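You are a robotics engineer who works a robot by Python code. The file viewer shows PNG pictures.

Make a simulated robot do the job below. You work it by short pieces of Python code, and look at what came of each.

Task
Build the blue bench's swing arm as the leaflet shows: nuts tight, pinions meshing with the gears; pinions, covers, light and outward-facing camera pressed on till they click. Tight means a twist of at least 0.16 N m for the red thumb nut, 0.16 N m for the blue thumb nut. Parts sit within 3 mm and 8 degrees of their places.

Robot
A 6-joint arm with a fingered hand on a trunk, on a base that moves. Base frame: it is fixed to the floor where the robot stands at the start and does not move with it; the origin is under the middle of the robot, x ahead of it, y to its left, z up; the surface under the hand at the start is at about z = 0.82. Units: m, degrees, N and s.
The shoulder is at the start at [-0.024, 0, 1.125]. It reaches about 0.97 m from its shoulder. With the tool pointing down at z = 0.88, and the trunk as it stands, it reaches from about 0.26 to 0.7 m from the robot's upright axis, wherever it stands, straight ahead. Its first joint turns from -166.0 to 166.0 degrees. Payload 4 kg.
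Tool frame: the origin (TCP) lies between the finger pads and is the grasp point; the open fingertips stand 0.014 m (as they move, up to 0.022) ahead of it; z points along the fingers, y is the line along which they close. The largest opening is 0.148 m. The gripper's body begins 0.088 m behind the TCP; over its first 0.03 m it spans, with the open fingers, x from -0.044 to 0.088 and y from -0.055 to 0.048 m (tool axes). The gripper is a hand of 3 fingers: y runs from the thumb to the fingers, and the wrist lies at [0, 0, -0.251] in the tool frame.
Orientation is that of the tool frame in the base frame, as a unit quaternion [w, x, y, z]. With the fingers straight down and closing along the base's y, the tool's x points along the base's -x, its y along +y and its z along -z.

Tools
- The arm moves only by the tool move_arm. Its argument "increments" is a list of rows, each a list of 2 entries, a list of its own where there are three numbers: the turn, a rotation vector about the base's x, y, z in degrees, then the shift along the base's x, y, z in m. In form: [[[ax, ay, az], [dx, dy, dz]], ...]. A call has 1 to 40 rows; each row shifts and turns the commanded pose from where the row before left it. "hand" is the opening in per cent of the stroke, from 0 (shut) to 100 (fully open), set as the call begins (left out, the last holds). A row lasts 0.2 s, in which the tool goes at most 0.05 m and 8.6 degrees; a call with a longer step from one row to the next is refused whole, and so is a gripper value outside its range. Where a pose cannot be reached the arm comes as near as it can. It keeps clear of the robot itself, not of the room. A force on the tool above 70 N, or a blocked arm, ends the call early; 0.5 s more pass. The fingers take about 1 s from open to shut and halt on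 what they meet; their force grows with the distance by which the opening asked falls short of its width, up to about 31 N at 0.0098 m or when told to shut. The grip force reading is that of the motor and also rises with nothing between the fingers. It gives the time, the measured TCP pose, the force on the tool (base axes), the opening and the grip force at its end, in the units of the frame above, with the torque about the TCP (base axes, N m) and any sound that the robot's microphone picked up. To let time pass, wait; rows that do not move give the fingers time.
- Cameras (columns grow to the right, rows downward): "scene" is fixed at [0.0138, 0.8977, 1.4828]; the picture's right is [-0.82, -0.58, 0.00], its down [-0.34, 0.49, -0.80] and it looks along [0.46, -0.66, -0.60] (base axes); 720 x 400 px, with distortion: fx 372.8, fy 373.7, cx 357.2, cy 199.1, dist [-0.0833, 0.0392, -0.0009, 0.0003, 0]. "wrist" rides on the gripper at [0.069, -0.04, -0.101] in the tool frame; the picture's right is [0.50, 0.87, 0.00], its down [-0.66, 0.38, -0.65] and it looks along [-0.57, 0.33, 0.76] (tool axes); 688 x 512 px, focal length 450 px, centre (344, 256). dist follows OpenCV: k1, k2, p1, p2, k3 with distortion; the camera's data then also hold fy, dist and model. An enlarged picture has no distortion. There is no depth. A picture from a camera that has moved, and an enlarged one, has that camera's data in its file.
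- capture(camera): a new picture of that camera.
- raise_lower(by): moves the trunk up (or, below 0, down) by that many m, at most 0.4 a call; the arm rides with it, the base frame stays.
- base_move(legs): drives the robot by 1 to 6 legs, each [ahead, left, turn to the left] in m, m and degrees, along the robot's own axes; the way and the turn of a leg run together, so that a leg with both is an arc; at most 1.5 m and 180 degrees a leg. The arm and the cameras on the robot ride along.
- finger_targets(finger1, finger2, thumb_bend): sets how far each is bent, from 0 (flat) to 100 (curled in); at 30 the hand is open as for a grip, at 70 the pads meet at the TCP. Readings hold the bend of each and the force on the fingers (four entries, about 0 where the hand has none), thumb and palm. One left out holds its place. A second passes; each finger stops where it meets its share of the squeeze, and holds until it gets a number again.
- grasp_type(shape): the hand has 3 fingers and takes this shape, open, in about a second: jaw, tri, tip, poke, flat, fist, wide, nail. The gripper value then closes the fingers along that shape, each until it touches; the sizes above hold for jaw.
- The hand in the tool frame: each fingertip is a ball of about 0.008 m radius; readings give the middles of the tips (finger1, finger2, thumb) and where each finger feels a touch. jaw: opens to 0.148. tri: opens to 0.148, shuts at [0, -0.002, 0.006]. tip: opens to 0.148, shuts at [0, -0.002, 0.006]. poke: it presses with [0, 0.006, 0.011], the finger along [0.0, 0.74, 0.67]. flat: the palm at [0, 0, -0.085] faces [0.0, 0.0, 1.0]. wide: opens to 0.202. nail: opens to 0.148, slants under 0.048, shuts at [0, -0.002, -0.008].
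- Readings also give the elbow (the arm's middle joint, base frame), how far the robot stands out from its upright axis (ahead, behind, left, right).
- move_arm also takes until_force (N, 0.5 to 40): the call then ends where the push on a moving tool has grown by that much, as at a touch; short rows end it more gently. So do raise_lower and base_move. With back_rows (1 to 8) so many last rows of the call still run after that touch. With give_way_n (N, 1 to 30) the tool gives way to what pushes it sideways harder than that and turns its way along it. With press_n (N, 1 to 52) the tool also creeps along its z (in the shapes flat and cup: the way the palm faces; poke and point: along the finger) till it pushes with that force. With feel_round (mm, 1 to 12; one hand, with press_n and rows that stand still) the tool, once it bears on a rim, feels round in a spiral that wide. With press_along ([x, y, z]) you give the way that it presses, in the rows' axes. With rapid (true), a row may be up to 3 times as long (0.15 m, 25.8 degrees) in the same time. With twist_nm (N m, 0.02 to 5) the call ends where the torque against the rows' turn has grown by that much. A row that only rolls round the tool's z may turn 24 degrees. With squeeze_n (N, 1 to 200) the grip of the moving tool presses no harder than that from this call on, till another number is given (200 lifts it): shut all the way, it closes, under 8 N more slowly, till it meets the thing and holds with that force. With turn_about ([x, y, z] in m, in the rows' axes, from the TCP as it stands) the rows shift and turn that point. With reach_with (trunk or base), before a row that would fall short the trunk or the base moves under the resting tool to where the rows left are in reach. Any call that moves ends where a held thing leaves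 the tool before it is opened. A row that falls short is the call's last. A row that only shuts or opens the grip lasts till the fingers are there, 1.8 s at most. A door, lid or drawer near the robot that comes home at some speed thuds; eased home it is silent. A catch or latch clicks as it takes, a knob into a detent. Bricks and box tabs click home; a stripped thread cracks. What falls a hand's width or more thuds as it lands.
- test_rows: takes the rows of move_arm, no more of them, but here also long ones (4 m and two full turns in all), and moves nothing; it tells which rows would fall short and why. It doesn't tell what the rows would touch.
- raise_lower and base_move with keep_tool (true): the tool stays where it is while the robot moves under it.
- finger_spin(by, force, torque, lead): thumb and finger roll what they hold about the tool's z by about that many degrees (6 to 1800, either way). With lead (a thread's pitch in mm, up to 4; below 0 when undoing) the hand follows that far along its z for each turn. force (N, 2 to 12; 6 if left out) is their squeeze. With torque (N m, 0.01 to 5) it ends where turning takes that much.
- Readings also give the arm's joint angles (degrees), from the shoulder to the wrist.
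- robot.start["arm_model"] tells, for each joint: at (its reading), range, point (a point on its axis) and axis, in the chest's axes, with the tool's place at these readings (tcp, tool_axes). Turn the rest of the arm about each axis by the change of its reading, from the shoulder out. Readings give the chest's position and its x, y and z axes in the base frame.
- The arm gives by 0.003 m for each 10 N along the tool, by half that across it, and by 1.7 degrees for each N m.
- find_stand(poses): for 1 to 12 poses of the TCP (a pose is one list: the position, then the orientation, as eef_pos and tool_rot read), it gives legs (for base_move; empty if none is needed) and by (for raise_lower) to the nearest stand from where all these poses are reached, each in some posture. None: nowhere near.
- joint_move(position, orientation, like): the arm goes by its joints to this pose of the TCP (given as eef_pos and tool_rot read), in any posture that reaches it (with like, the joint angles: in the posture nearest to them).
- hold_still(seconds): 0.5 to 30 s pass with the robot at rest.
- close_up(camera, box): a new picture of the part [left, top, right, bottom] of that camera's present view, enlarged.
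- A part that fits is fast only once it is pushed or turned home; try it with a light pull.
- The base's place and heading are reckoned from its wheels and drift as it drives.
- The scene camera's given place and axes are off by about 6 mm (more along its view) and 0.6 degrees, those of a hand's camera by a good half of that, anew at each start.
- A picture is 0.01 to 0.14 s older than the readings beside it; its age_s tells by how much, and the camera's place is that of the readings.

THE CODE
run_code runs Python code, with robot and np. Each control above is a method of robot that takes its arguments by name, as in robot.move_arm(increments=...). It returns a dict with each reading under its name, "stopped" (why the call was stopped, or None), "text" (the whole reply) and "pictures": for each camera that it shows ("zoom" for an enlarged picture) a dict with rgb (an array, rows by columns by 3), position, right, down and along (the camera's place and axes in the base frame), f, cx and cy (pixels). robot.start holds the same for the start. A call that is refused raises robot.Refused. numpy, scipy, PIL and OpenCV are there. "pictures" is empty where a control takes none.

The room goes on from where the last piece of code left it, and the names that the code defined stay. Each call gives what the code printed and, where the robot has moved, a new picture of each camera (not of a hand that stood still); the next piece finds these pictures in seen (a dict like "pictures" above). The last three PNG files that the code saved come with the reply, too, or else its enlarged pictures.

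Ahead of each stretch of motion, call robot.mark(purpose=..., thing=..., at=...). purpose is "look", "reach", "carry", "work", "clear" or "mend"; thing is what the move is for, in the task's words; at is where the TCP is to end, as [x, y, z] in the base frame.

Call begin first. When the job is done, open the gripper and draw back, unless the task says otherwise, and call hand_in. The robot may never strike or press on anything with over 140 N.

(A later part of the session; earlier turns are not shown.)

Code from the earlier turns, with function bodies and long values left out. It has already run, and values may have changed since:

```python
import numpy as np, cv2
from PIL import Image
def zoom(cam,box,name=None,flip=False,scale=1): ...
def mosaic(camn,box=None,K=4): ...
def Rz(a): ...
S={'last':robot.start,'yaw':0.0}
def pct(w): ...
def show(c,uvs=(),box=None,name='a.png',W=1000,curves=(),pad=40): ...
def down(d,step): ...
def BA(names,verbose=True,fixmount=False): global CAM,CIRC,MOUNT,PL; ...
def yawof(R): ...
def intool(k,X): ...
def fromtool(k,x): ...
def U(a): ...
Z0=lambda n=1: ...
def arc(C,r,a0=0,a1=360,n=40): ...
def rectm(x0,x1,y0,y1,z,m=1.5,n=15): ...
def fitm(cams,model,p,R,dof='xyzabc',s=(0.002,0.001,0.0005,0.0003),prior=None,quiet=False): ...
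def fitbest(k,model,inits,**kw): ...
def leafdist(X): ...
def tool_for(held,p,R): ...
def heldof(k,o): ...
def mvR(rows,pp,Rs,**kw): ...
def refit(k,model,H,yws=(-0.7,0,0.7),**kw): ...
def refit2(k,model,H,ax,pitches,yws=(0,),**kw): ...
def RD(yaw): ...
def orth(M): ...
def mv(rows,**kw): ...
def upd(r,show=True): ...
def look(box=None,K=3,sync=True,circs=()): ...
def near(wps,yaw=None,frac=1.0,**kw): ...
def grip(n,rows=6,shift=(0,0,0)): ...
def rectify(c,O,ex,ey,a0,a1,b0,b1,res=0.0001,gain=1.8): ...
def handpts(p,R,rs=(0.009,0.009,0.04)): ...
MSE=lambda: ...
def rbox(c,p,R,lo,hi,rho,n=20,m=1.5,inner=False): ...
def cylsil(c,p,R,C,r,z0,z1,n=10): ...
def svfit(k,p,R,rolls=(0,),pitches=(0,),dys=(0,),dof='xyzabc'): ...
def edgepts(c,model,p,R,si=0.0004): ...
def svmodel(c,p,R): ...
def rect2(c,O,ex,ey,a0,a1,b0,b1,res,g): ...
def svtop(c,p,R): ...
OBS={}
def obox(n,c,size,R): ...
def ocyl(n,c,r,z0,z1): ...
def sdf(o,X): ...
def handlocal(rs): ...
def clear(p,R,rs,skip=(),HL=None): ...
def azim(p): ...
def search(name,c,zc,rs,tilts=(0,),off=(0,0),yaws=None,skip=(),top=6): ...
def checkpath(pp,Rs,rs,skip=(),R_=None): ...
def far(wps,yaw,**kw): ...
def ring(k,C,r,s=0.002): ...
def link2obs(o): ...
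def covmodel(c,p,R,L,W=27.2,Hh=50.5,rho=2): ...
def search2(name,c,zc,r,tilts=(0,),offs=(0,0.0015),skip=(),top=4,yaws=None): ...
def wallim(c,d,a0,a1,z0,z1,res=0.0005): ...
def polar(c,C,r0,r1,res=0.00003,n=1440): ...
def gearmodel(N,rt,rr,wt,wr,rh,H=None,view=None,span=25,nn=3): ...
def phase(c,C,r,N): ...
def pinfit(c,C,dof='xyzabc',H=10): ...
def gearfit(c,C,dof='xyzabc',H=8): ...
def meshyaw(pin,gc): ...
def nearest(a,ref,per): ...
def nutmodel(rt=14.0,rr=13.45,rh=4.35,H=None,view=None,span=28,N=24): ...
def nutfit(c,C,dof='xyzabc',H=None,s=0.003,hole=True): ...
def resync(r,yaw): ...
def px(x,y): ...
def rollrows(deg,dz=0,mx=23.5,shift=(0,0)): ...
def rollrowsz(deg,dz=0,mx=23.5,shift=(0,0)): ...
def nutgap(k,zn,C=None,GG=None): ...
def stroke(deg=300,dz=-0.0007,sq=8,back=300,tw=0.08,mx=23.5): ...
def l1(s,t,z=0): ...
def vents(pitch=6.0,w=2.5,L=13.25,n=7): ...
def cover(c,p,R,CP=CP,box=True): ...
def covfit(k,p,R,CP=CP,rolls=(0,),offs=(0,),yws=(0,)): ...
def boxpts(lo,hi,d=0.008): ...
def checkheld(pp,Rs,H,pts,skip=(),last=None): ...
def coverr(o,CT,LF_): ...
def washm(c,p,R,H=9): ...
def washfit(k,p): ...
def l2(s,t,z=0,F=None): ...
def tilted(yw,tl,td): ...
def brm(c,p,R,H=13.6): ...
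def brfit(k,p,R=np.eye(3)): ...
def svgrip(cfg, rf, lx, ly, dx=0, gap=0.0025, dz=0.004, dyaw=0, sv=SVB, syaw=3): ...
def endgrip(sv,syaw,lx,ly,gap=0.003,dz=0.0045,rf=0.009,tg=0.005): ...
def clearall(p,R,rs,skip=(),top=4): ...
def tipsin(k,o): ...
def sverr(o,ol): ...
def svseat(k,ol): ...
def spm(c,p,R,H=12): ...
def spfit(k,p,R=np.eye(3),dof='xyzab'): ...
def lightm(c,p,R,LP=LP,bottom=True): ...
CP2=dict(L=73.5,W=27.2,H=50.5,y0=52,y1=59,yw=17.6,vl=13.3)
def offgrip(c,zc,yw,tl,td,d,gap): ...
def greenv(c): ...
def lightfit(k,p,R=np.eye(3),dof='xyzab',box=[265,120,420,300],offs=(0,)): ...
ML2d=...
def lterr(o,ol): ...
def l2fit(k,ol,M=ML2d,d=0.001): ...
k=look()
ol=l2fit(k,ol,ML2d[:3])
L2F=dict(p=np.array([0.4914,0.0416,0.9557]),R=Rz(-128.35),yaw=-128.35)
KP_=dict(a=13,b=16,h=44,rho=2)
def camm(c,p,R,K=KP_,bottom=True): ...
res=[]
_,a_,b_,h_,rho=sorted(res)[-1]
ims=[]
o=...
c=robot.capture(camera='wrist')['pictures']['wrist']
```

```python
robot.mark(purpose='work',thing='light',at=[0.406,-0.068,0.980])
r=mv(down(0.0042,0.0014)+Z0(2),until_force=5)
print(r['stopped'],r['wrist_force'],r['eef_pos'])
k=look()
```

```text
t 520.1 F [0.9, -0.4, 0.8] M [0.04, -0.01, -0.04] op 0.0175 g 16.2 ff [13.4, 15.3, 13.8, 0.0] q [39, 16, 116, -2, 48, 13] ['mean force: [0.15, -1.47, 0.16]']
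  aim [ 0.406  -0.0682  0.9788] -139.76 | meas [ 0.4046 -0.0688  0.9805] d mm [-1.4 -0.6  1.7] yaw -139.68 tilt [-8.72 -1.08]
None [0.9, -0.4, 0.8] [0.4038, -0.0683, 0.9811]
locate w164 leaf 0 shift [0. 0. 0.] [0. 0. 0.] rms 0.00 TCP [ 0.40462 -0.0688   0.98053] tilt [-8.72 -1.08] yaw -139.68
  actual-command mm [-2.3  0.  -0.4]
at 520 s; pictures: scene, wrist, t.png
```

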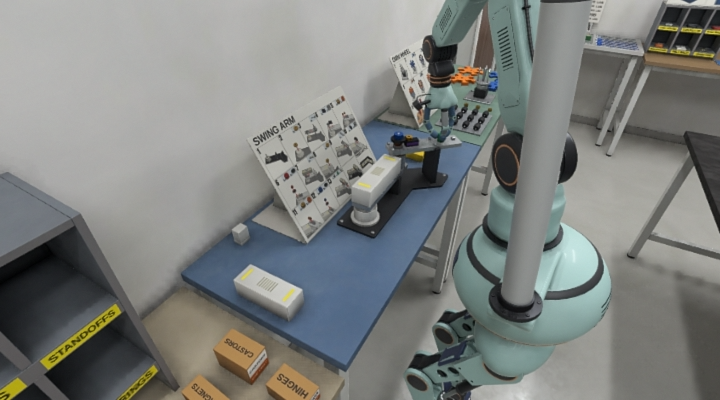

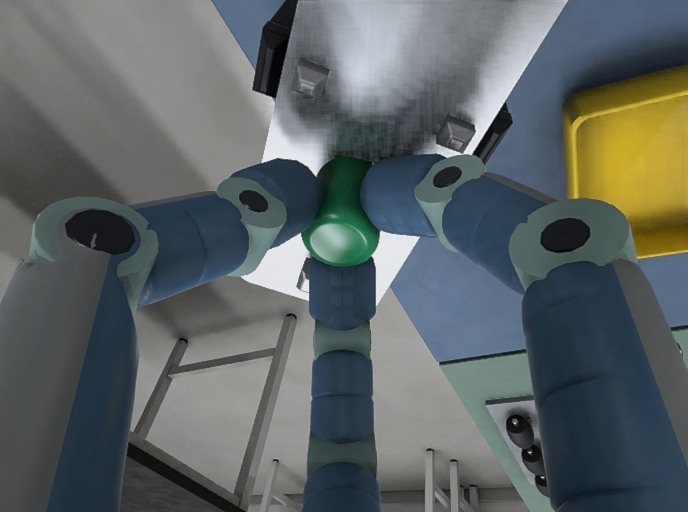

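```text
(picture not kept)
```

```python
robot.mark(purpose='clear',thing='light',at=[0.406,-0.068,1.02])
r=mv(Z0(3)+[[[0,0,0],[0.0005,0,0.004]],[[0,0,0],[0.001,0,0.009]],[[0,0,0],[0.001,0,0.014]],[[0,0,0],[0.001,0,0.012]]],hand=pct(0.036))
k=look()
ol=l2fit(k,dict(p=L2F['p'],R=L2F['R'],yaw=L2F['yaw']))
show(k,[ol['uv']],curves=ol['curves'],name='b.png',W=900)
print(l2(140,0,0,ol),l2(181,0,0,ol))
o=lightfit(k,l2(140,0,26.5,ol),box=[250,40,430,260],offs=(-0.001,0,0.001));lterr(o,ol)
```

```text
t 522.5 F [-0.7, 0.0, -0.4] M [0.01, 0.04, 0.01] op 0.0376 g 0.1 ff [0.1, 0.1, 0.1, 0.1] q [39, 12, 114, -2, 54, 12] []
  aim [ 0.4081 -0.0688  1.0195] -139.68 | meas [ 0.4098 -0.0701  1.0188] d mm [ 1.7 -1.3 -0.7] yaw -139.68 tilt [-8.67 -1.07]
locate w165 leaf 0 shift [0. 0. 0.] [0. 0. 0.] rms 0.00 TCP [ 0.40985 -0.0701   1.0188 ] tilt [-8.67 -1.07] yaw -139.68
  actual-command mm [ 0.1 -1.3 -1. ]
fit p [0.49186 0.04028 0.95632] yaw -128.42 zaxis deg [0. 0.] inl 115 / 160 rms 0.032 sd [0.14 0.13 0.13 0.91]
{0: (36, -0.0), 1: (36, 0.01), 2: (40, 0.0), 3: (3, -0.17)}
[ 0.40486773 -0.06940624  0.9563229 ] [ 0.37939022 -0.10152939  0.9563229 ]
fit p [ 0.40514 -0.06905  0.98345] yaw -0.00 zaxis deg [0.43 0.39] inl 118 / 120 rms 0.035 sd [0.17 0.26 0.3  8.04 5.39]
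  in tool [ 1.63 -0.86 35.63] [-6.75 -4.78] {0: (20, -0.0), 1: (20, -0.0), 2: (50, 0.0), 3: (28, -0.01)}
  light bottom in link [ 1.3982e+02 -5.0000e-02  6.3000e-01] tilt [0.43 0.39]
at 523 s; pictures: scene, wrist, t.png, b.png, a.png
```

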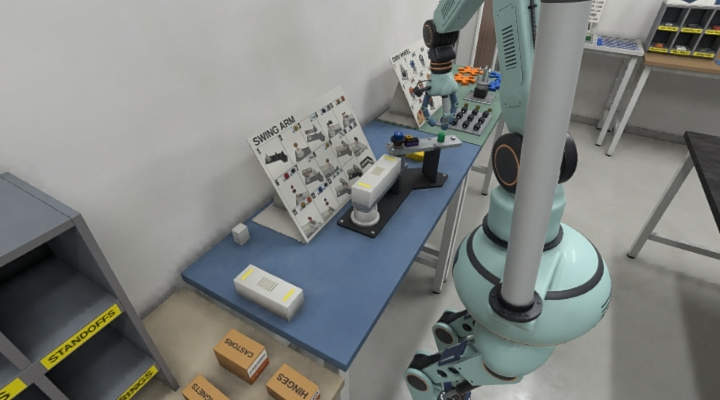

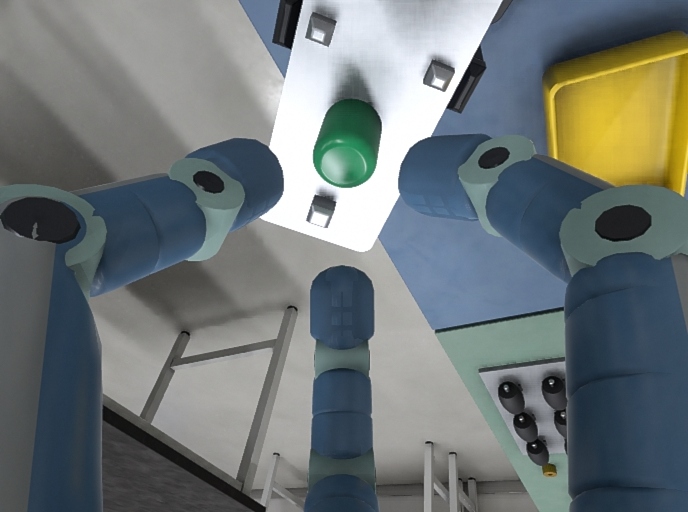

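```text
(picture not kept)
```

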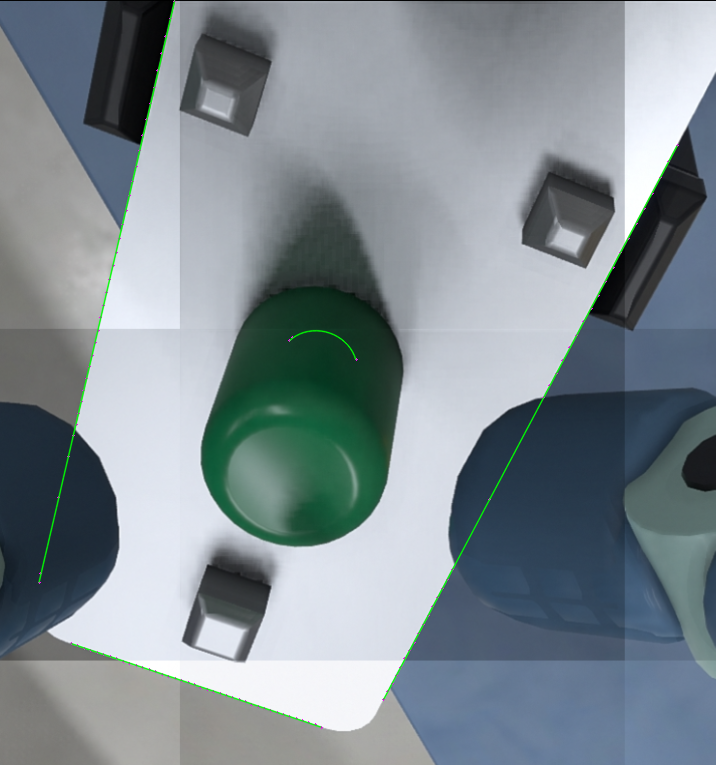

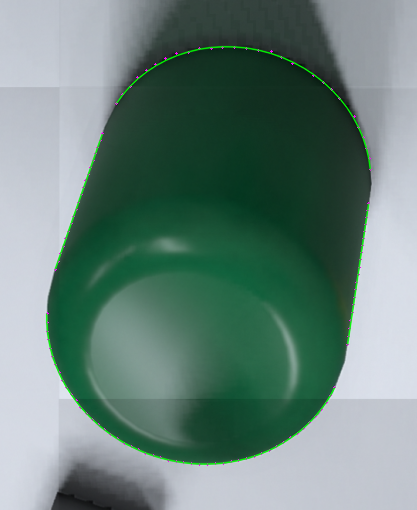

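```python
kL=k;olL=ol
ocyl('light',l2(140,0,0,L2F),0.011,0.955,0.9825);OBS.pop('l2p0',None)
kk=mosaic('wrist',[270,170,385,256],6);kk.update(p=k['p'],R=k['R'])
ims=[rectify(kk,l2(181,0,z,ol),ol['R'][:,0],ol['R'][:,1],-0.014,0.014,-0.014,0.014,res=0.00007,gain=1.0) for z in (0,6,8,10)]
Image.fromarray(np.vstack([np.hstack(ims[:2]),np.hstack(ims[2:])])).save('a.png')
z=zoom('wrist',[290,180,360,240],'b.png')
CC=np.array([0.675,0.504,0.865])
for ps,off in ((4.5,0),(-85.5,0.0035)):
    R=RD(ps);p=CC+off*U(4.5)+[0,0,-0.0045+0.006]
    print(ps,clearall(p,R,[0.032]*3,skip=('cambox',),top=6))
    print('   box',clearall(p,R,[0.032]*3,skip=[n for n in OBS if n!='cambox'],top=3))
    R=RD(ps-4.5+L2F['yaw']);p=l2(181+off*1e3,0,45+1.5,L2F)
    print('   place',clearall(p,R,[0.030]*3,skip=('l2p1',),top=4), azim(p))
print([ (len(m[0]),m[0].min(0).round(4),m[0].max(0).round(4)) for m in ML2d])
```

```text
4.5 [(5.9, 'wall', 'f1'), (12.6, 'leaflet', 'cam'), (20.8, 'wall', 'body'), (21.8, 'wall', 'wrist'), (33.6, 'leaflet', 'wrist'), (34.8, 'wall', 'neck')]
   box [(5.4, 'cambox', 'f1'), (5.6, 'cambox', 'f0'), (6.2, 'cambox', 'f2')]
   place [(8.1, 'light', 'f0'), (31.9, 'link2', 'f0'), (32.0, 'link2', 'f2'), (32.5, 'link2', 'f1')] -47.195282187277016
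-85.5 [(17.6, 'wall', 'body'), (18.3, 'wall', 'wrist'), (22.5, 'wall', 'f0'), (26.8, 'wall', 'f1'), (31.3, 'wall', 'neck'), (33.8, 'leaflet', 'wrist')]
   box [(3.6, 'cambox', 'f1'), (4.6, 'cambox', 'f0'), (6.2, 'cambox', 'f2')]
   place [(5.1, 'light', 'f2'), (31.9, 'link2', 'f0'), (31.9, 'link2', 'f1'), (31.9, 'link2', 'f2')] -47.67706647365519
[(50, array([0.1  , 0.028, 0.   ]), array([0.19 , 0.028, 0.   ])), (50, array([ 0.1  , -0.028,  0.   ]), array([ 0.19 , -0.028,  0.   ])), (40, array([ 0.2  , -0.021,  0.   ]), array([0.2  , 0.021, 0.   ])), (20, array([ 0.135 , -0.0045,  0.    ]), array([0.1379, 0.0041, 0.    ]))]
at 523 s; pictures: a.png, b.png
```

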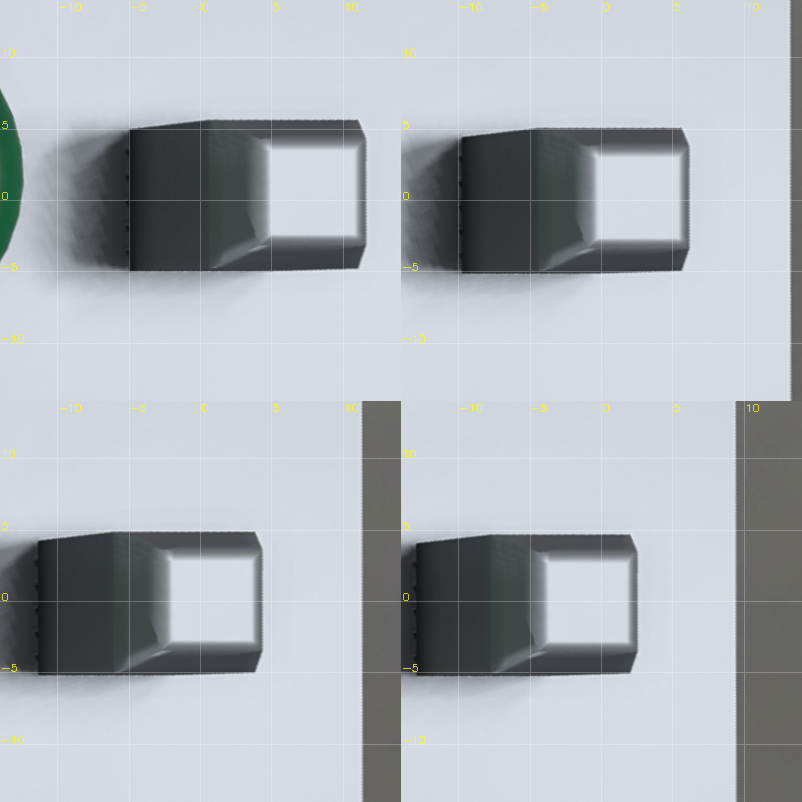

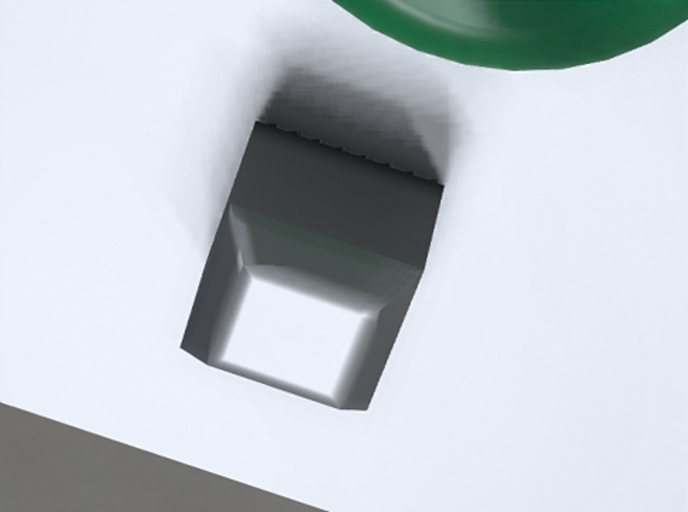

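```python
RC=tilted(-85.5,3,187)
PG=CC+0.0035*U(4.5)+[0,0,-0.0045]-RC@[0,0,0.006]
print(PG,clearall(PG,RC,[0.031]*3,skip=('cambox',),top=4))
PH=PG+[0,0,0.028]
wps=[[0.42,0.10,1.045],[0.44,0.33,1.02],[0.52,0.52,0.97],[0.655,0.515,0.935],PH]
pp,Rs=far(wps,-85.5,Rt=RC,rs=0.031,test=True,rad=0.08,yw=(0.05,0.8),tw=(0,0.6))
print(pp.round(3).tolist())
```

```text
[0.67817754 0.50423634 0.86649178] [(23.2, 'wall', 'body'), (25.3, 'wall', 'f0'), (29.5, 'wall', 'f1'), (31.7, 'wall', 'wrist')]
  path clearance ((0.0179, 'cambox', 'f2'), 25) of 25 rows; end (0.0179, 'cambox', 'f2')
25 every row is in reach
fingertips at the last pose, as now bent (base frame): [[0.689, 0.529, 0.89], [0.693, 0.483, 0.889], [0.652, 0.503, 0.887]]
[[0.41, -0.069, 1.02], [0.41, -0.066, 1.02], [0.411, -0.056, 1.021], [0.412, -0.04, 1.024], [0.413, -0.017, 1.027], [0.415, 0.013, 1.032], [0.417, 0.049, 1.037], [0.42, 0.09, 1.04], [0.423, 0.131, 1.04], [0.426, 0.173, 1.037], [0.43, 0.214, 1.033], [0.434, 0.255, 1.028], [0.439, 0.296, 1.023], [0.448, 0.336, 1.016], [0.46, 0.375, 1.008], [0.475, 0.412, 0.998], [0.49, 0.45, 0.989], [0.511, 0.484, 0.978], [0.542, 0.509, 0.966], [0.58, 0.517, 0.954], [0.615, 0.516, 0.944], [0.642, 0.513, 0.931], [0.66, 0.51, 0.918], [0.671, 0.507, 0.905], [0.677, 0.505, 0.897], [0.678, 0.504, 0.894]]
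at 523 s; pictures: scene, wrist
```

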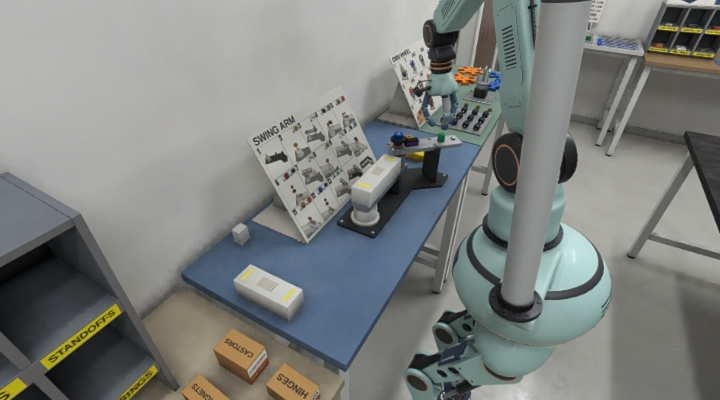

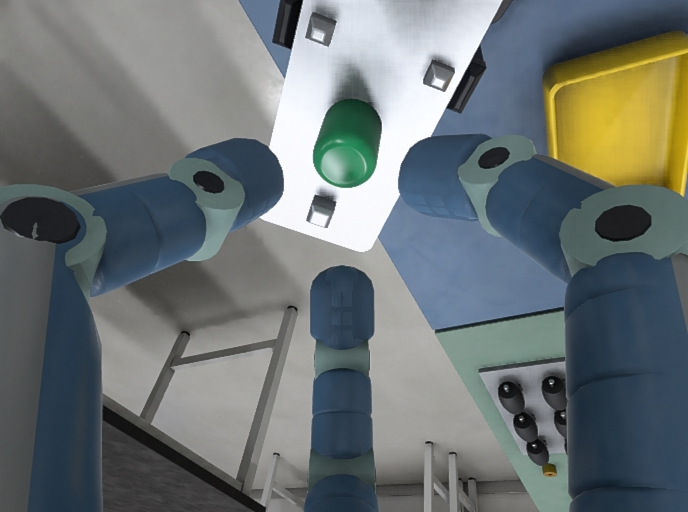

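```python
robot.mark(purpose='reach',thing='camera',at=[float(x) for x in PG])
r=far(wps,-85.5,Rt=RC,rs=0.033,rad=0.08,yw=(0.05,0.8),tw=(0,0.6),hand=pct(0.050))
k=look()
inits=[(CC+[dx,dy,0],Rz(4.5)) for dx in (-0.002,0,0.002) for dy in (-0.002,0,0.002)]
o=fitbest(k,camm(k,CC,Rz(4.5),bottom=False),inits,dof='xyzc',s=(0.002,0.001,0.0005,0.0003))
show(k,[o['uv']],curves=o['curves'],name='a.png',pad=120,W=800);print(o['res'])
```

```text
path clearance ((0.0189, 'cambox', 'f2'), 25) of 25 rows; end (0.0189, 'cambox', 'f2')
t 527.8 F [0.4, -0.8, 0.4] M [0.0, 0.01, 0.02] op 0.051 g 0.0 ff [0.0, 0.0, 0.0, 0.1] q [-28, 49, 67, -6, 54, 27] []
  aim [0.6782 0.5042 0.8945] -84.98 | meas [0.6788 0.5061 0.8943] d mm [ 0.7  1.9 -0.1] yaw -85.79 tilt [2.96 0.64]
locate w166 leaf 0 shift [0. 0. 0.] [0. 0. 0.] rms 0.00 TCP [0.67885 0.5061  0.89435] tilt [2.96 0.64] yaw -85.79
  actual-command mm [ 0.7  1.9 -0.1]
fit p [0.67606 0.50337 0.86296] yaw 4.14 zaxis deg [0. 0.] inl 72 / 80 rms 0.021 sd [0.11 0.14 0.22 4.09]
{0: (20, 0.01), 1: (20, -0.01), 2: (15, -0.01), 3: (17, -0.01)}
at 528 s; pictures: scene, wrist, t.png, a.png
```

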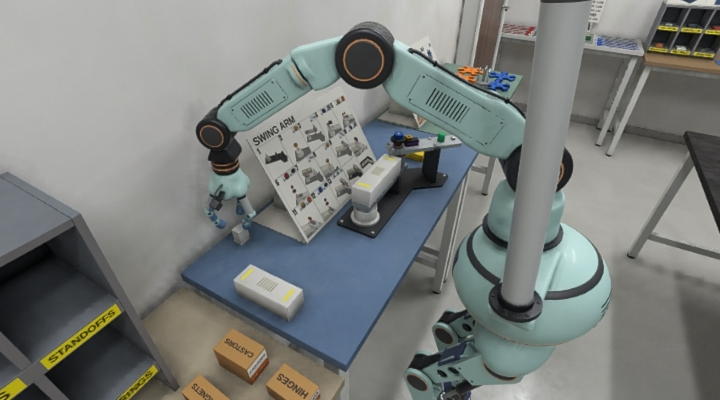

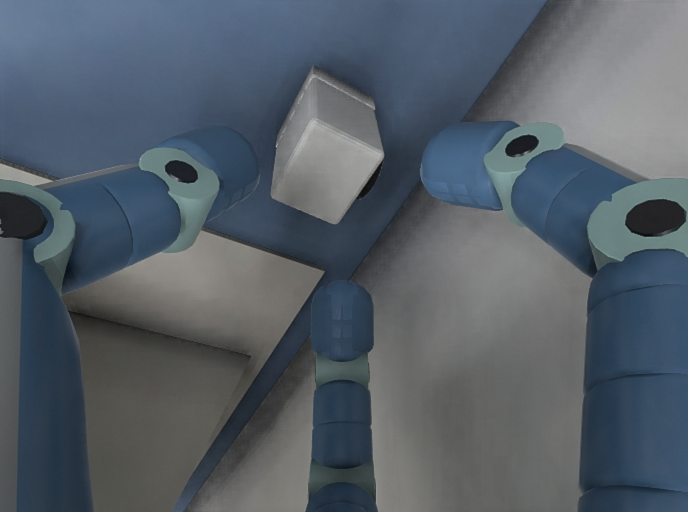

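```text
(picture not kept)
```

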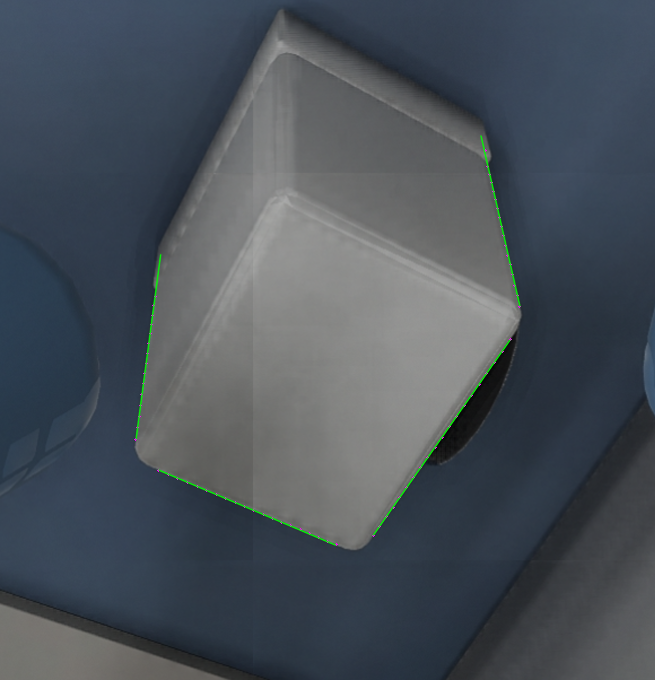

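```python
kC0=k;oC0=o
kk=mosaic('wrist',[255,55,400,235],6);kk.update(p=k['p'],R=k['R'],Tp=k['Tp'],TR=k['TR']);kC0h=kk
o=fitm(kk,camm(kk,o['p'],o['R'],bottom=False),o['p'],o['R'],dof='xyzc',s=(0.0005,0.0003));oC0=o
P_=o['p'];X_,Y_,Z_=o['R'].T
a=rectify(kk,P_+Y_*0.016,-X_,Z_,-0.02,0.02,-0.05,0.005,res=0.00009,gain=1.7)
b=rectify(kk,P_-X_*0.013,-Y_,Z_,-0.02,0.02,-0.05,0.005,res=0.00009,gain=1.7)
Image.fromarray(np.hstack([a,b])).save('a.png')
im=np.clip(kk['rgb']*1.6,0,255).astype(np.uint8);Image.fromarray(im).save('b.png');print(im.shape)
```

```text
fit p [0.67605 0.50338 0.86294] yaw 4.21 zaxis deg [0. 0.] inl 72 / 80 rms 0.018 sd [0.11 0.14 0.23 4.12]
(1085, 879, 3)
at 528 s; pictures: a.png, b.png
```

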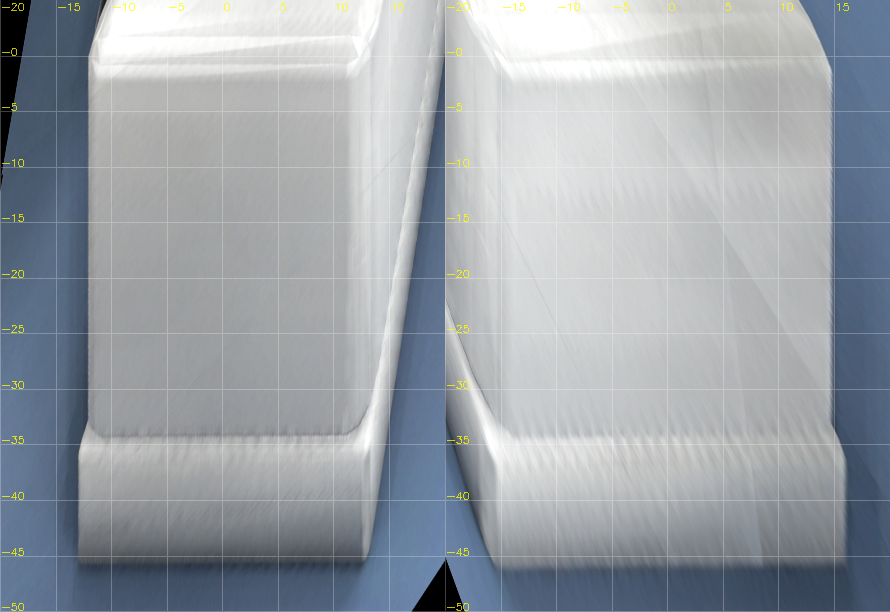

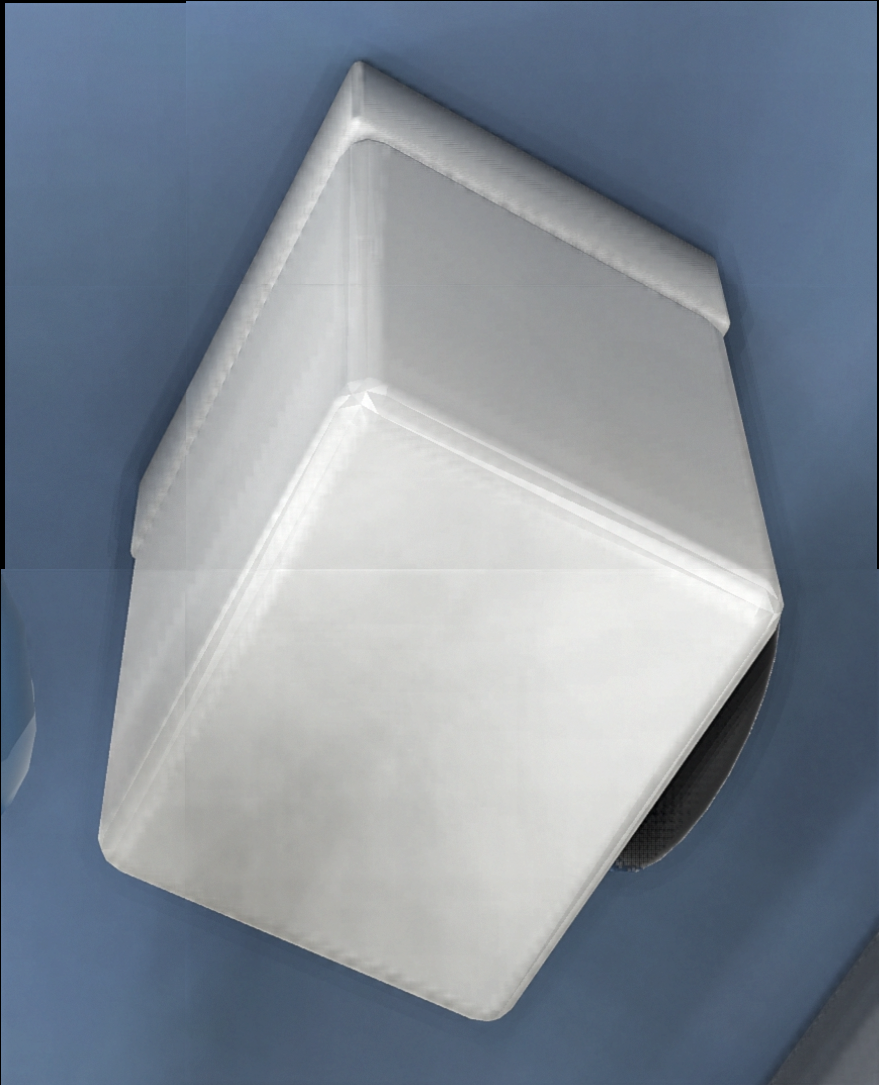

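```python
def cam2(c,p,R,sc=0.984,step=True):
    a,b,h=13*sc,16*sc,45.7*sc
    m=[x for x in rbox(c,p,R,[-a,-b,-34*sc],[a,b,0],1.5,n=24,m=1.5) if x[0][:,2].max()>-0.028]
    m+=[x for x in rbox(c,p,R,[-a,-b,-h],[a,b,-35*sc],0.4,n=16,m=1.0) if x[0][:,2].min()<-0.039]
    return m
def camfit(kk,p,R,sc=0.984,dof='xyzabc',s=((0.002,0.001,0.0005),(0.0005,0.0003)),quiet=False):
    for s_ in s:
        o=fitm(kk,cam2(kk if isinstance(kk,dict) else kk[0],p,R,sc),p,R,dof=dof,s=s_,quiet=True);p,R=o['p'],o['R']
    return fitm(kk,cam2(kk if isinstance(kk,dict) else kk[0],p,R,sc),p,R,dof=dof,s=(0.0004,0.0003),quiet=quiet)
p0=kk['p']+0.984*(oC0['p']-kk['p'])
o=camfit(kk,p0,oC0['R'],dof='xyzc');print(o['res']);oC0=o
o6=camfit(kk,p0,oC0['R']);print(o6['res'])
show(kk,[o['uv']],curves=o['curves'],name='a.png',pad=40,W=700)
RC=tilted(o['yaw']-90,3,187)
PG=o['p']+0.0033*U(o['yaw'])+[0,0,-0.005]-RC@[0,0,0.006];print(PG,PG-k['Tp'])
print(clearall(PG,RC,[0.033]*3,skip=(),top=5))
robot.mark(purpose='reach',thing='camera',at=[float(x) for x in PG])
r=near([PG*[1,1,0]+[0,0,PG[2]+0.016],PG],Rt=RC,step=0.008,rad=0.008,until_force=4)
k=look()
kk=mosaic('wrist',[255,80,410,300],6);kk.update(p=k['p'],R=k['R'],Tp=k['Tp'],TR=k['TR'])
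o=camfit(kk,oC0['p'],oC0['R'],dof='xyzc');print(o['res']);T=tipsin(k,o)
show(kk,[o['uv']],curves=o['curves'],name='b.png',pad=60,W=800)
```

```text
fit p [0.67526 0.50453 0.86514] yaw 4.29 zaxis deg [0. 0.] inl 160 / 160 rms 0.051 sd [0.05 0.06 0.12 2.65]
{0: (24, 0.02), 1: (24, -0.03), 2: (24, 0.01), 3: (24, -0.03), 4: (16, -0.01), 5: (16, 0.02), 6: (16, -0.07), 7: (16, 0.13)}
fit p [0.67535 0.50444 0.86502] yaw 4.22 zaxis deg [ 0.13 -0.06] inl 143 / 160 rms 0.020 sd [0.1  0.13 0.18 2.64 1.98 2.55]
{0: (24, 0.01), 1: (24, -0.01), 2: (24, 0.01), 3: (24, -0.02), 4: (15, -0.01), 5: (16, -0.01), 6: (16, -0.04), 7: (0, 0.16)}
[0.67823781 0.50473569 0.86613429] [-0.00060775 -0.00136443 -0.02821375]
[(4.2, 'cambox', 'f1'), (6.0, 'cambox', 'f0'), (7.1, 'cambox', 'f2'), (23.0, 'wall', 'body'), (24.5, 'wall', 'f0')]
t 529.5 F [-0.8, -0.2, 0.9] M [-0.02, 0.01, -0.01] op 0.051 g 0.2 ff [0.1, 0.0, 0.0, 0.0] q [-28, 52, 68, -6, 51, 28] []
  aim [0.6782 0.5047 0.8661] -85.7 | meas [0.6776 0.5039 0.8654] d mm [-0.7 -0.9 -0.8] yaw -85.89 tilt [3.26 0.11]
locate w167 leaf 0 shift [0. 0. 0.] [0. 0. 0.] rms 0.00 TCP [0.67758 0.50388 0.86538] tilt [3.26 0.11] yaw -85.89
  actual-command mm [-0.2  0.4 -0.9]
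fit p [0.67477 0.5037  0.86467] yaw 4.09 zaxis deg [0. 0.] inl 160 / 160 rms 0.054 sd [0.06 0.07 0.12 3.37]
{0: (24, 0.03), 1: (24, -0.04), 2: (24, 0.01), 3: (24, -0.01), 4: (16, -0.04), 5: (16, 0.03), 6: (16, -0.1), 7: (16, 0.11)}
  tips in part [[18.7, 29.3, -4.6], [19.4, -28.4, -5.0], [-30.4, 0.0, -7.9]]
at 530 s; pictures: scene, wrist, a.png, t.png, b.png
```

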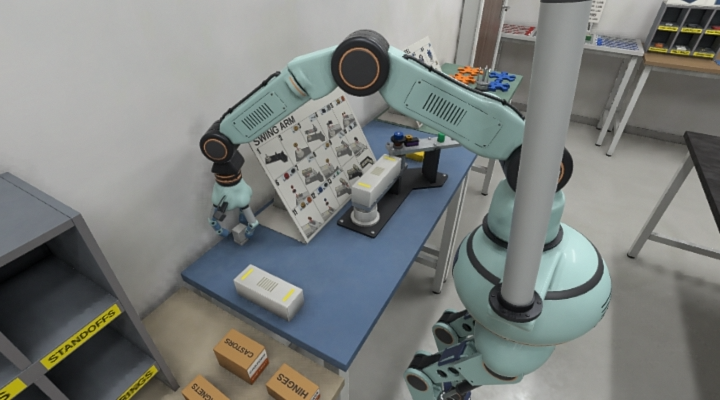

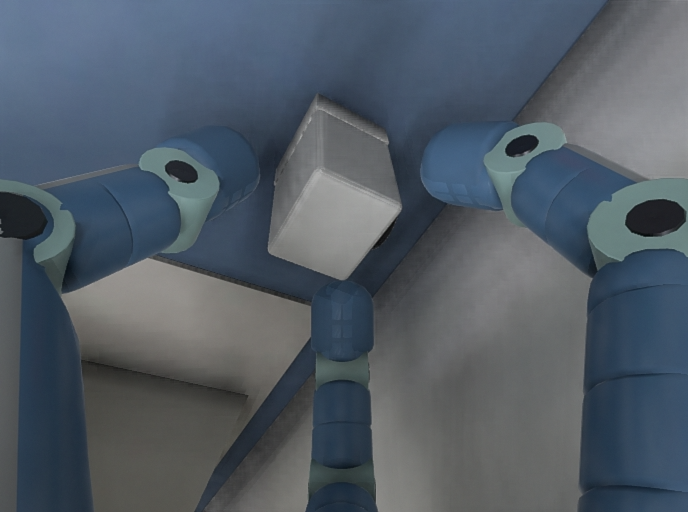

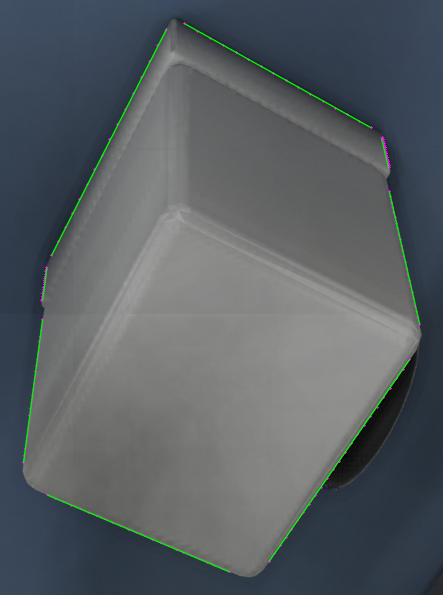

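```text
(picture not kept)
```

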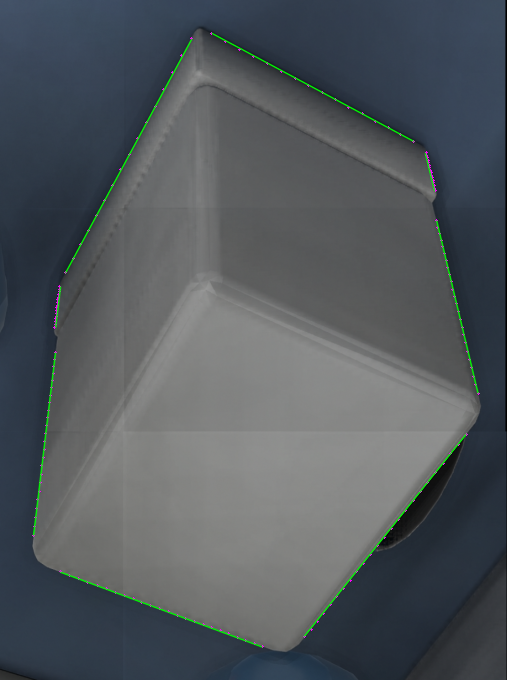

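```python
kC1=k;oC1=o;kC1h=kk
r=grip(14,rows=7,shift=(0.0012,-0.0004,0))
k=look()
def camlook(k,p,R,box=[255,80,410,300],sc=0.984,dof='xyzabc',name='b.png'):
    kk=mosaic('wrist',box,6);kk.update(p=k['p'],R=k['R'],Tp=k['Tp'],TR=k['TR'])
    o=camfit(kk,p,R,sc=sc,dof=dof);print(o['res']);print('  in tool',(intool(k,o['p'])*1e3).round(2),np.degrees(k['TR'].T@o['R'][:,2])[:2].round(2))
    show(kk,[o['uv']],curves=o['curves'],name=name,pad=80,W=800);camlook.kk=kk;return o
o=camlook(k,oC1['p'],oC1['R']);T=tipsin(k,o)
print('touch in part',np.round([o['R'].T@(fromtool(k,t)-o['p'])*1e3 for t in r['touch'] if t],1))
```

```text
t 531.4 F [-0.5, 0.4, 0.2] M [-0.01, -0.02, -0.03] op 0.0332 g 11.1 ff [9.1, 8.8, 8.8, 0.1] q [-28, 52, 68, -6, 51, 28] ['mean force: [-0.13, -0.2, 0.18]']
  aim [0.6788 0.5035 0.8654] -85.89 | meas [0.6784 0.5037 0.8658] d mm [-0.4  0.2  0.5] yaw -85.83 tilt [3.24 0.17]
  tips [[0.0215, 0.0122, 0.0055], [-0.0196, 0.0114, 0.0056], [0.0001, -0.0232, 0.0049]] [[0.0167, 0.0076, 0.0056], [-0.0151, 0.0083, 0.0049], [-0.0002, -0.0181, 0.0063]]
locate w168 leaf 0 shift [0. 0. 0.] [0. 0. 0.] rms 0.00 TCP [0.67842 0.50369 0.86585] tilt [3.24 0.17] yaw -85.83
  actual-command mm [-0.5  0.5 -0.1]
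fit p [0.67323 0.50481 0.86555] yaw 4.61 zaxis deg [-0.98 -0.01] inl 105 / 160 rms 0.033 sd [0.13 0.19 0.18 3.83 2.39 2.83]
{0: (24, 0.0), 1: (24, -0.0), 2: (10, -0.01), 3: (14, -0.02), 4: (16, -0.01), 5: (13, 0.0), 6: (1, -0.07), 7: (3, 0.16)}
  in tool [ 1.5  -5.11  0.01] [0.   2.27]
  tips in part [[17.7, 19.9, -4.8], [16.6, -21.2, -4.9], [-17.9, -1.3, -5.6]]
touch in part [[ 13.   15.1  -5.1]
 [ 13.5 -16.7  -4.4]
 [-12.7  -1.6  -6.8]]
at 531 s; pictures: scene, wrist, t.png, b.png
```

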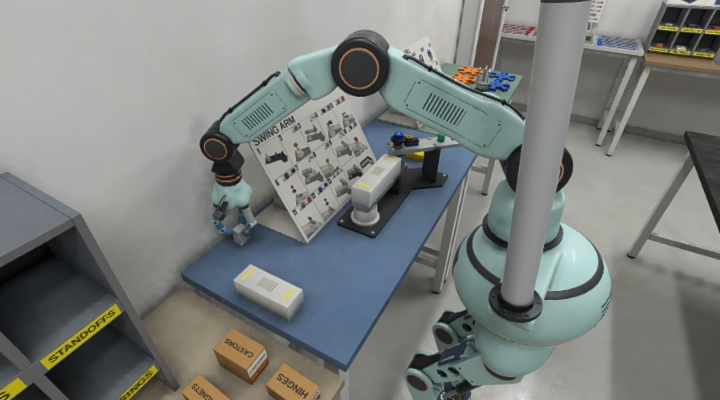

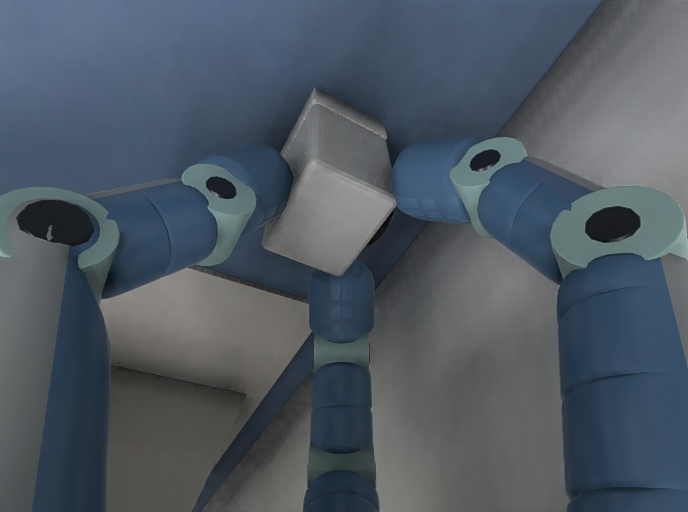

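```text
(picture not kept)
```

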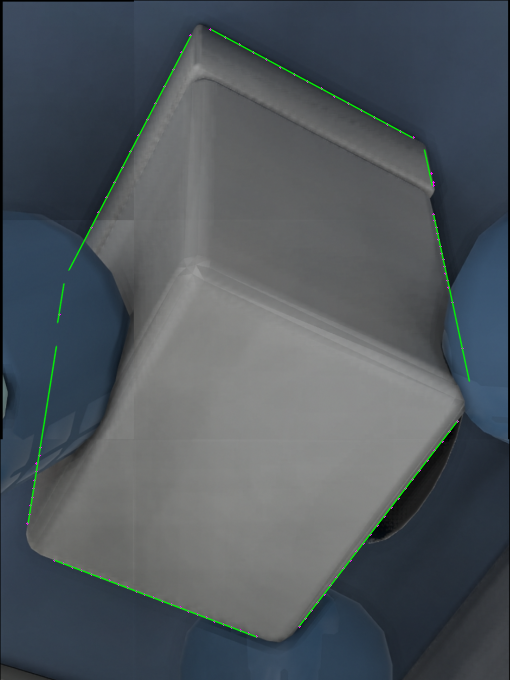

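```python
kk=camlook.kk
o=camfit(kk,kk['p']+(o['p']-kk['p'])*0.995/0.984,o['R'],sc=0.995);T=tipsin(k,o)
print('touch in part',np.round([o['R'].T@(fromtool(k,t)-o['p'])*1e3 for t in r['touch'] if t],1))
HC=heldof(k,o);print(HC['p'])
CH=45.7*0.995
ph,Rh=tool_for(HC,l2(181,0,CH+9+6,L2F),Rz(L2F['yaw']))
print(ph,np.degrees(Rh[:2,2]))
yw_=yawof(Rh);yw_=yw_-360 if yw_>0 else yw_;print(yw_)
p0=S['tc']
wps=[p0+[0,0,0.05],[0.55,0.515,0.985],[0.445,0.36,1.04],[0.41,0.10,1.055],[0.372,-0.06,1.055],ph+[0,0,0.02],ph]
pp,Rs=far(wps,yw_,Rt=Rh,rs=0.024,skip=('cambox',),test=True,rad=0.07,yw=(0.2,0.9),tw=(0.2,0.8))
checkheld(pp,Rs,HC,boxpts([-0.013,-0.016,-0.0455],[0.017,0.016,0]),skip=('cambox',))
print(pp.round(3).tolist())
```

```text
fit p [0.67371 0.50411 0.86448] yaw 4.61 zaxis deg [-0.97 -0.01] inl 102 / 160 rms 0.022 sd [0.13 0.19 0.18 3.79 2.39 2.8 ]
  tips in part [[17.3, 20.6, -3.7], [16.2, -20.5, -3.9], [-18.3, -0.5, -4.5]]
touch in part [[ 12.6  15.8  -4. ]
 [ 13.1 -16.   -3.3]
 [-13.1  -0.9  -5.7]]
[ 0.00076006 -0.00474152  0.00110043]
[ 0.37556322 -0.10352939  1.01745959] [-1.42871353 -1.77404847]
-218.7867838913954
  path clearance ((0.0211, 'light', 'f2'), 31) of 31 rows; end (0.0211, 'light', 'f2')
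31 every row is in reach
fingertips at the last pose, as now bent (base frame): [[0.384, -0.126, 1.013], [0.353, -0.1, 1.013], [0.39, -0.086, 1.011]]
  held clearance [(0.0037, 'l2p1', 31), (0.0136, 'light', 28), (0.0154, 'link2', 31), (0.0439, 'l2peg3', 26), (0.0467, 'lug-1', 31)] of 31
[[0.679, 0.503, 0.866], [0.679, 0.503, 0.868], [0.679, 0.503, 0.875], [0.677, 0.504, 0.887], [0.67, 0.504, 0.902], [0.658, 0.505, 0.919], [0.638, 0.507, 0.936], [0.611, 0.509, 0.952], [0.58, 0.508, 0.969], [0.55, 0.496, 0.985], [0.524, 0.474, 0.999], [0.503, 0.446, 1.01], [0.483, 0.417, 1.02], [0.465, 0.386, 1.029], [0.451, 0.353, 1.037], [0.441, 0.318, 1.042], [0.434, 0.282, 1.045], [0.43, 0.246, 1.047], [0.425, 0.209, 1.049], [0.42, 0.173, 1.051], [0.415, 0.136, 1.053], [0.408, 0.1, 1.054], [0.401, 0.064, 1.055], [0.393, 0.028, 1.055], [0.385, -0.006, 1.055], [0.379, -0.036, 1.054], [0.375, -0.062, 1.051], [0.374, -0.083, 1.046], [0.375, -0.096, 1.037], [0.375, -0.102, 1.027], [0.376, -0.104, 1.02], [0.376, -0.104, 1.017]]
at 531 s; pictures: scene, wrist
```

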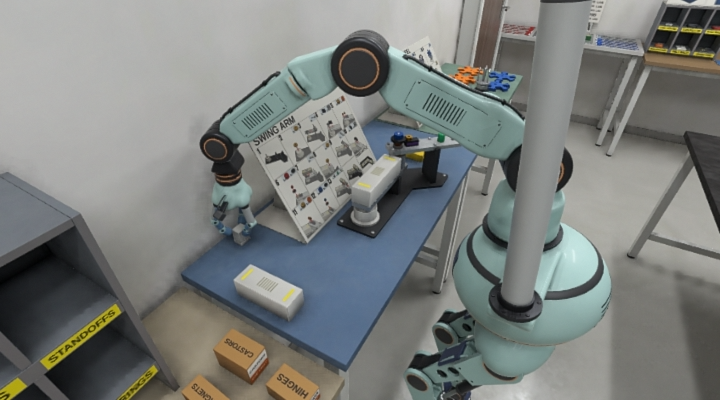

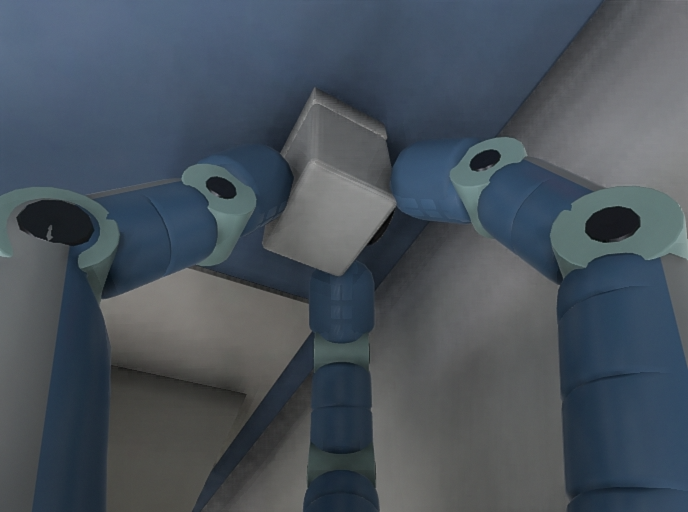

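```python
robot.mark(purpose='carry',thing='camera',at=[float(x) for x in ph])
r=mv([[[0,0,0],[0,0,0.002]],[[0,0,0],[0,0,0.005]],[[0,0,0],[-0.001,0,0.007]]],squeeze_n=15,hand=0)
k=look()
o=camlook(k,fromtool(k,HC['p']),k['TR']@HC['R'],sc=0.995);T=tipsin(k,o)
print('touch in part',np.round([o['R'].T@(fromtool(k,t)-o['p'])*1e3 for t in r['touch'] if t],1))
```

```text
t 532.5 F [-0.1, -0.2, -0.2] M [0.03, 0.02, 0.0] op 0.0331 g 15.1 ff [11.7, 12.1, 12.2, 0.1] q [-28, 50, 68, -6, 52, 28] []
  aim [0.6774 0.5037 0.8798] -85.83 | meas [0.6784 0.5044 0.8805] d mm [0.9 0.7 0.7] yaw -85.86 tilt [3.23 0.17]
locate w169 leaf 0 shift [0. 0. 0.] [0. 0. 0.] rms 0.00 TCP [0.67836 0.50441 0.88054] tilt [3.23 0.17] yaw -85.86
  actual-command mm [0.6 1.1 0.6]
fit p [0.67361 0.50478 0.87931] yaw 4.59 zaxis deg [-0.65 -0.16] inl 103 / 160 rms 0.033 sd [0.14 0.2  0.19 3.87 2.53 2.86]
{0: (24, 0.01), 1: (24, -0.01), 2: (8, -0.03), 3: (15, -0.01), 4: (16, -0.01), 5: (13, 0.01), 6: (0, -0.2), 7: (3, 0.16)}
  in tool [ 0.71 -4.77  0.96] [-0.18  2.57]
  tips in part [[17.3, 20.6, -3.8], [16.2, -20.5, -3.8], [-18.2, -0.5, -4.8]]
touch in part [[ 12.8  15.5  -3.2]
 [ 13.1 -15.3  -2.9]
 [-13.8  -0.3  -4.8]]
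at 532 s; pictures: scene, wrist, t.png, b.png
```

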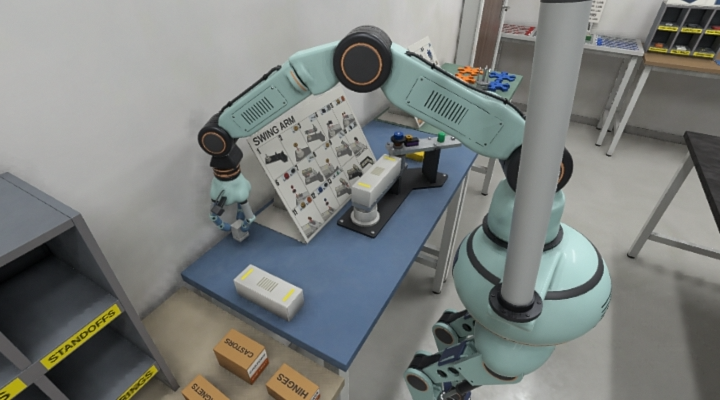

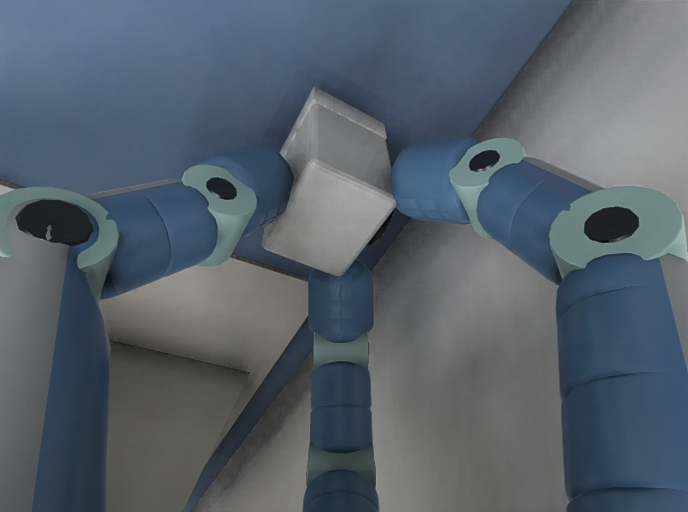

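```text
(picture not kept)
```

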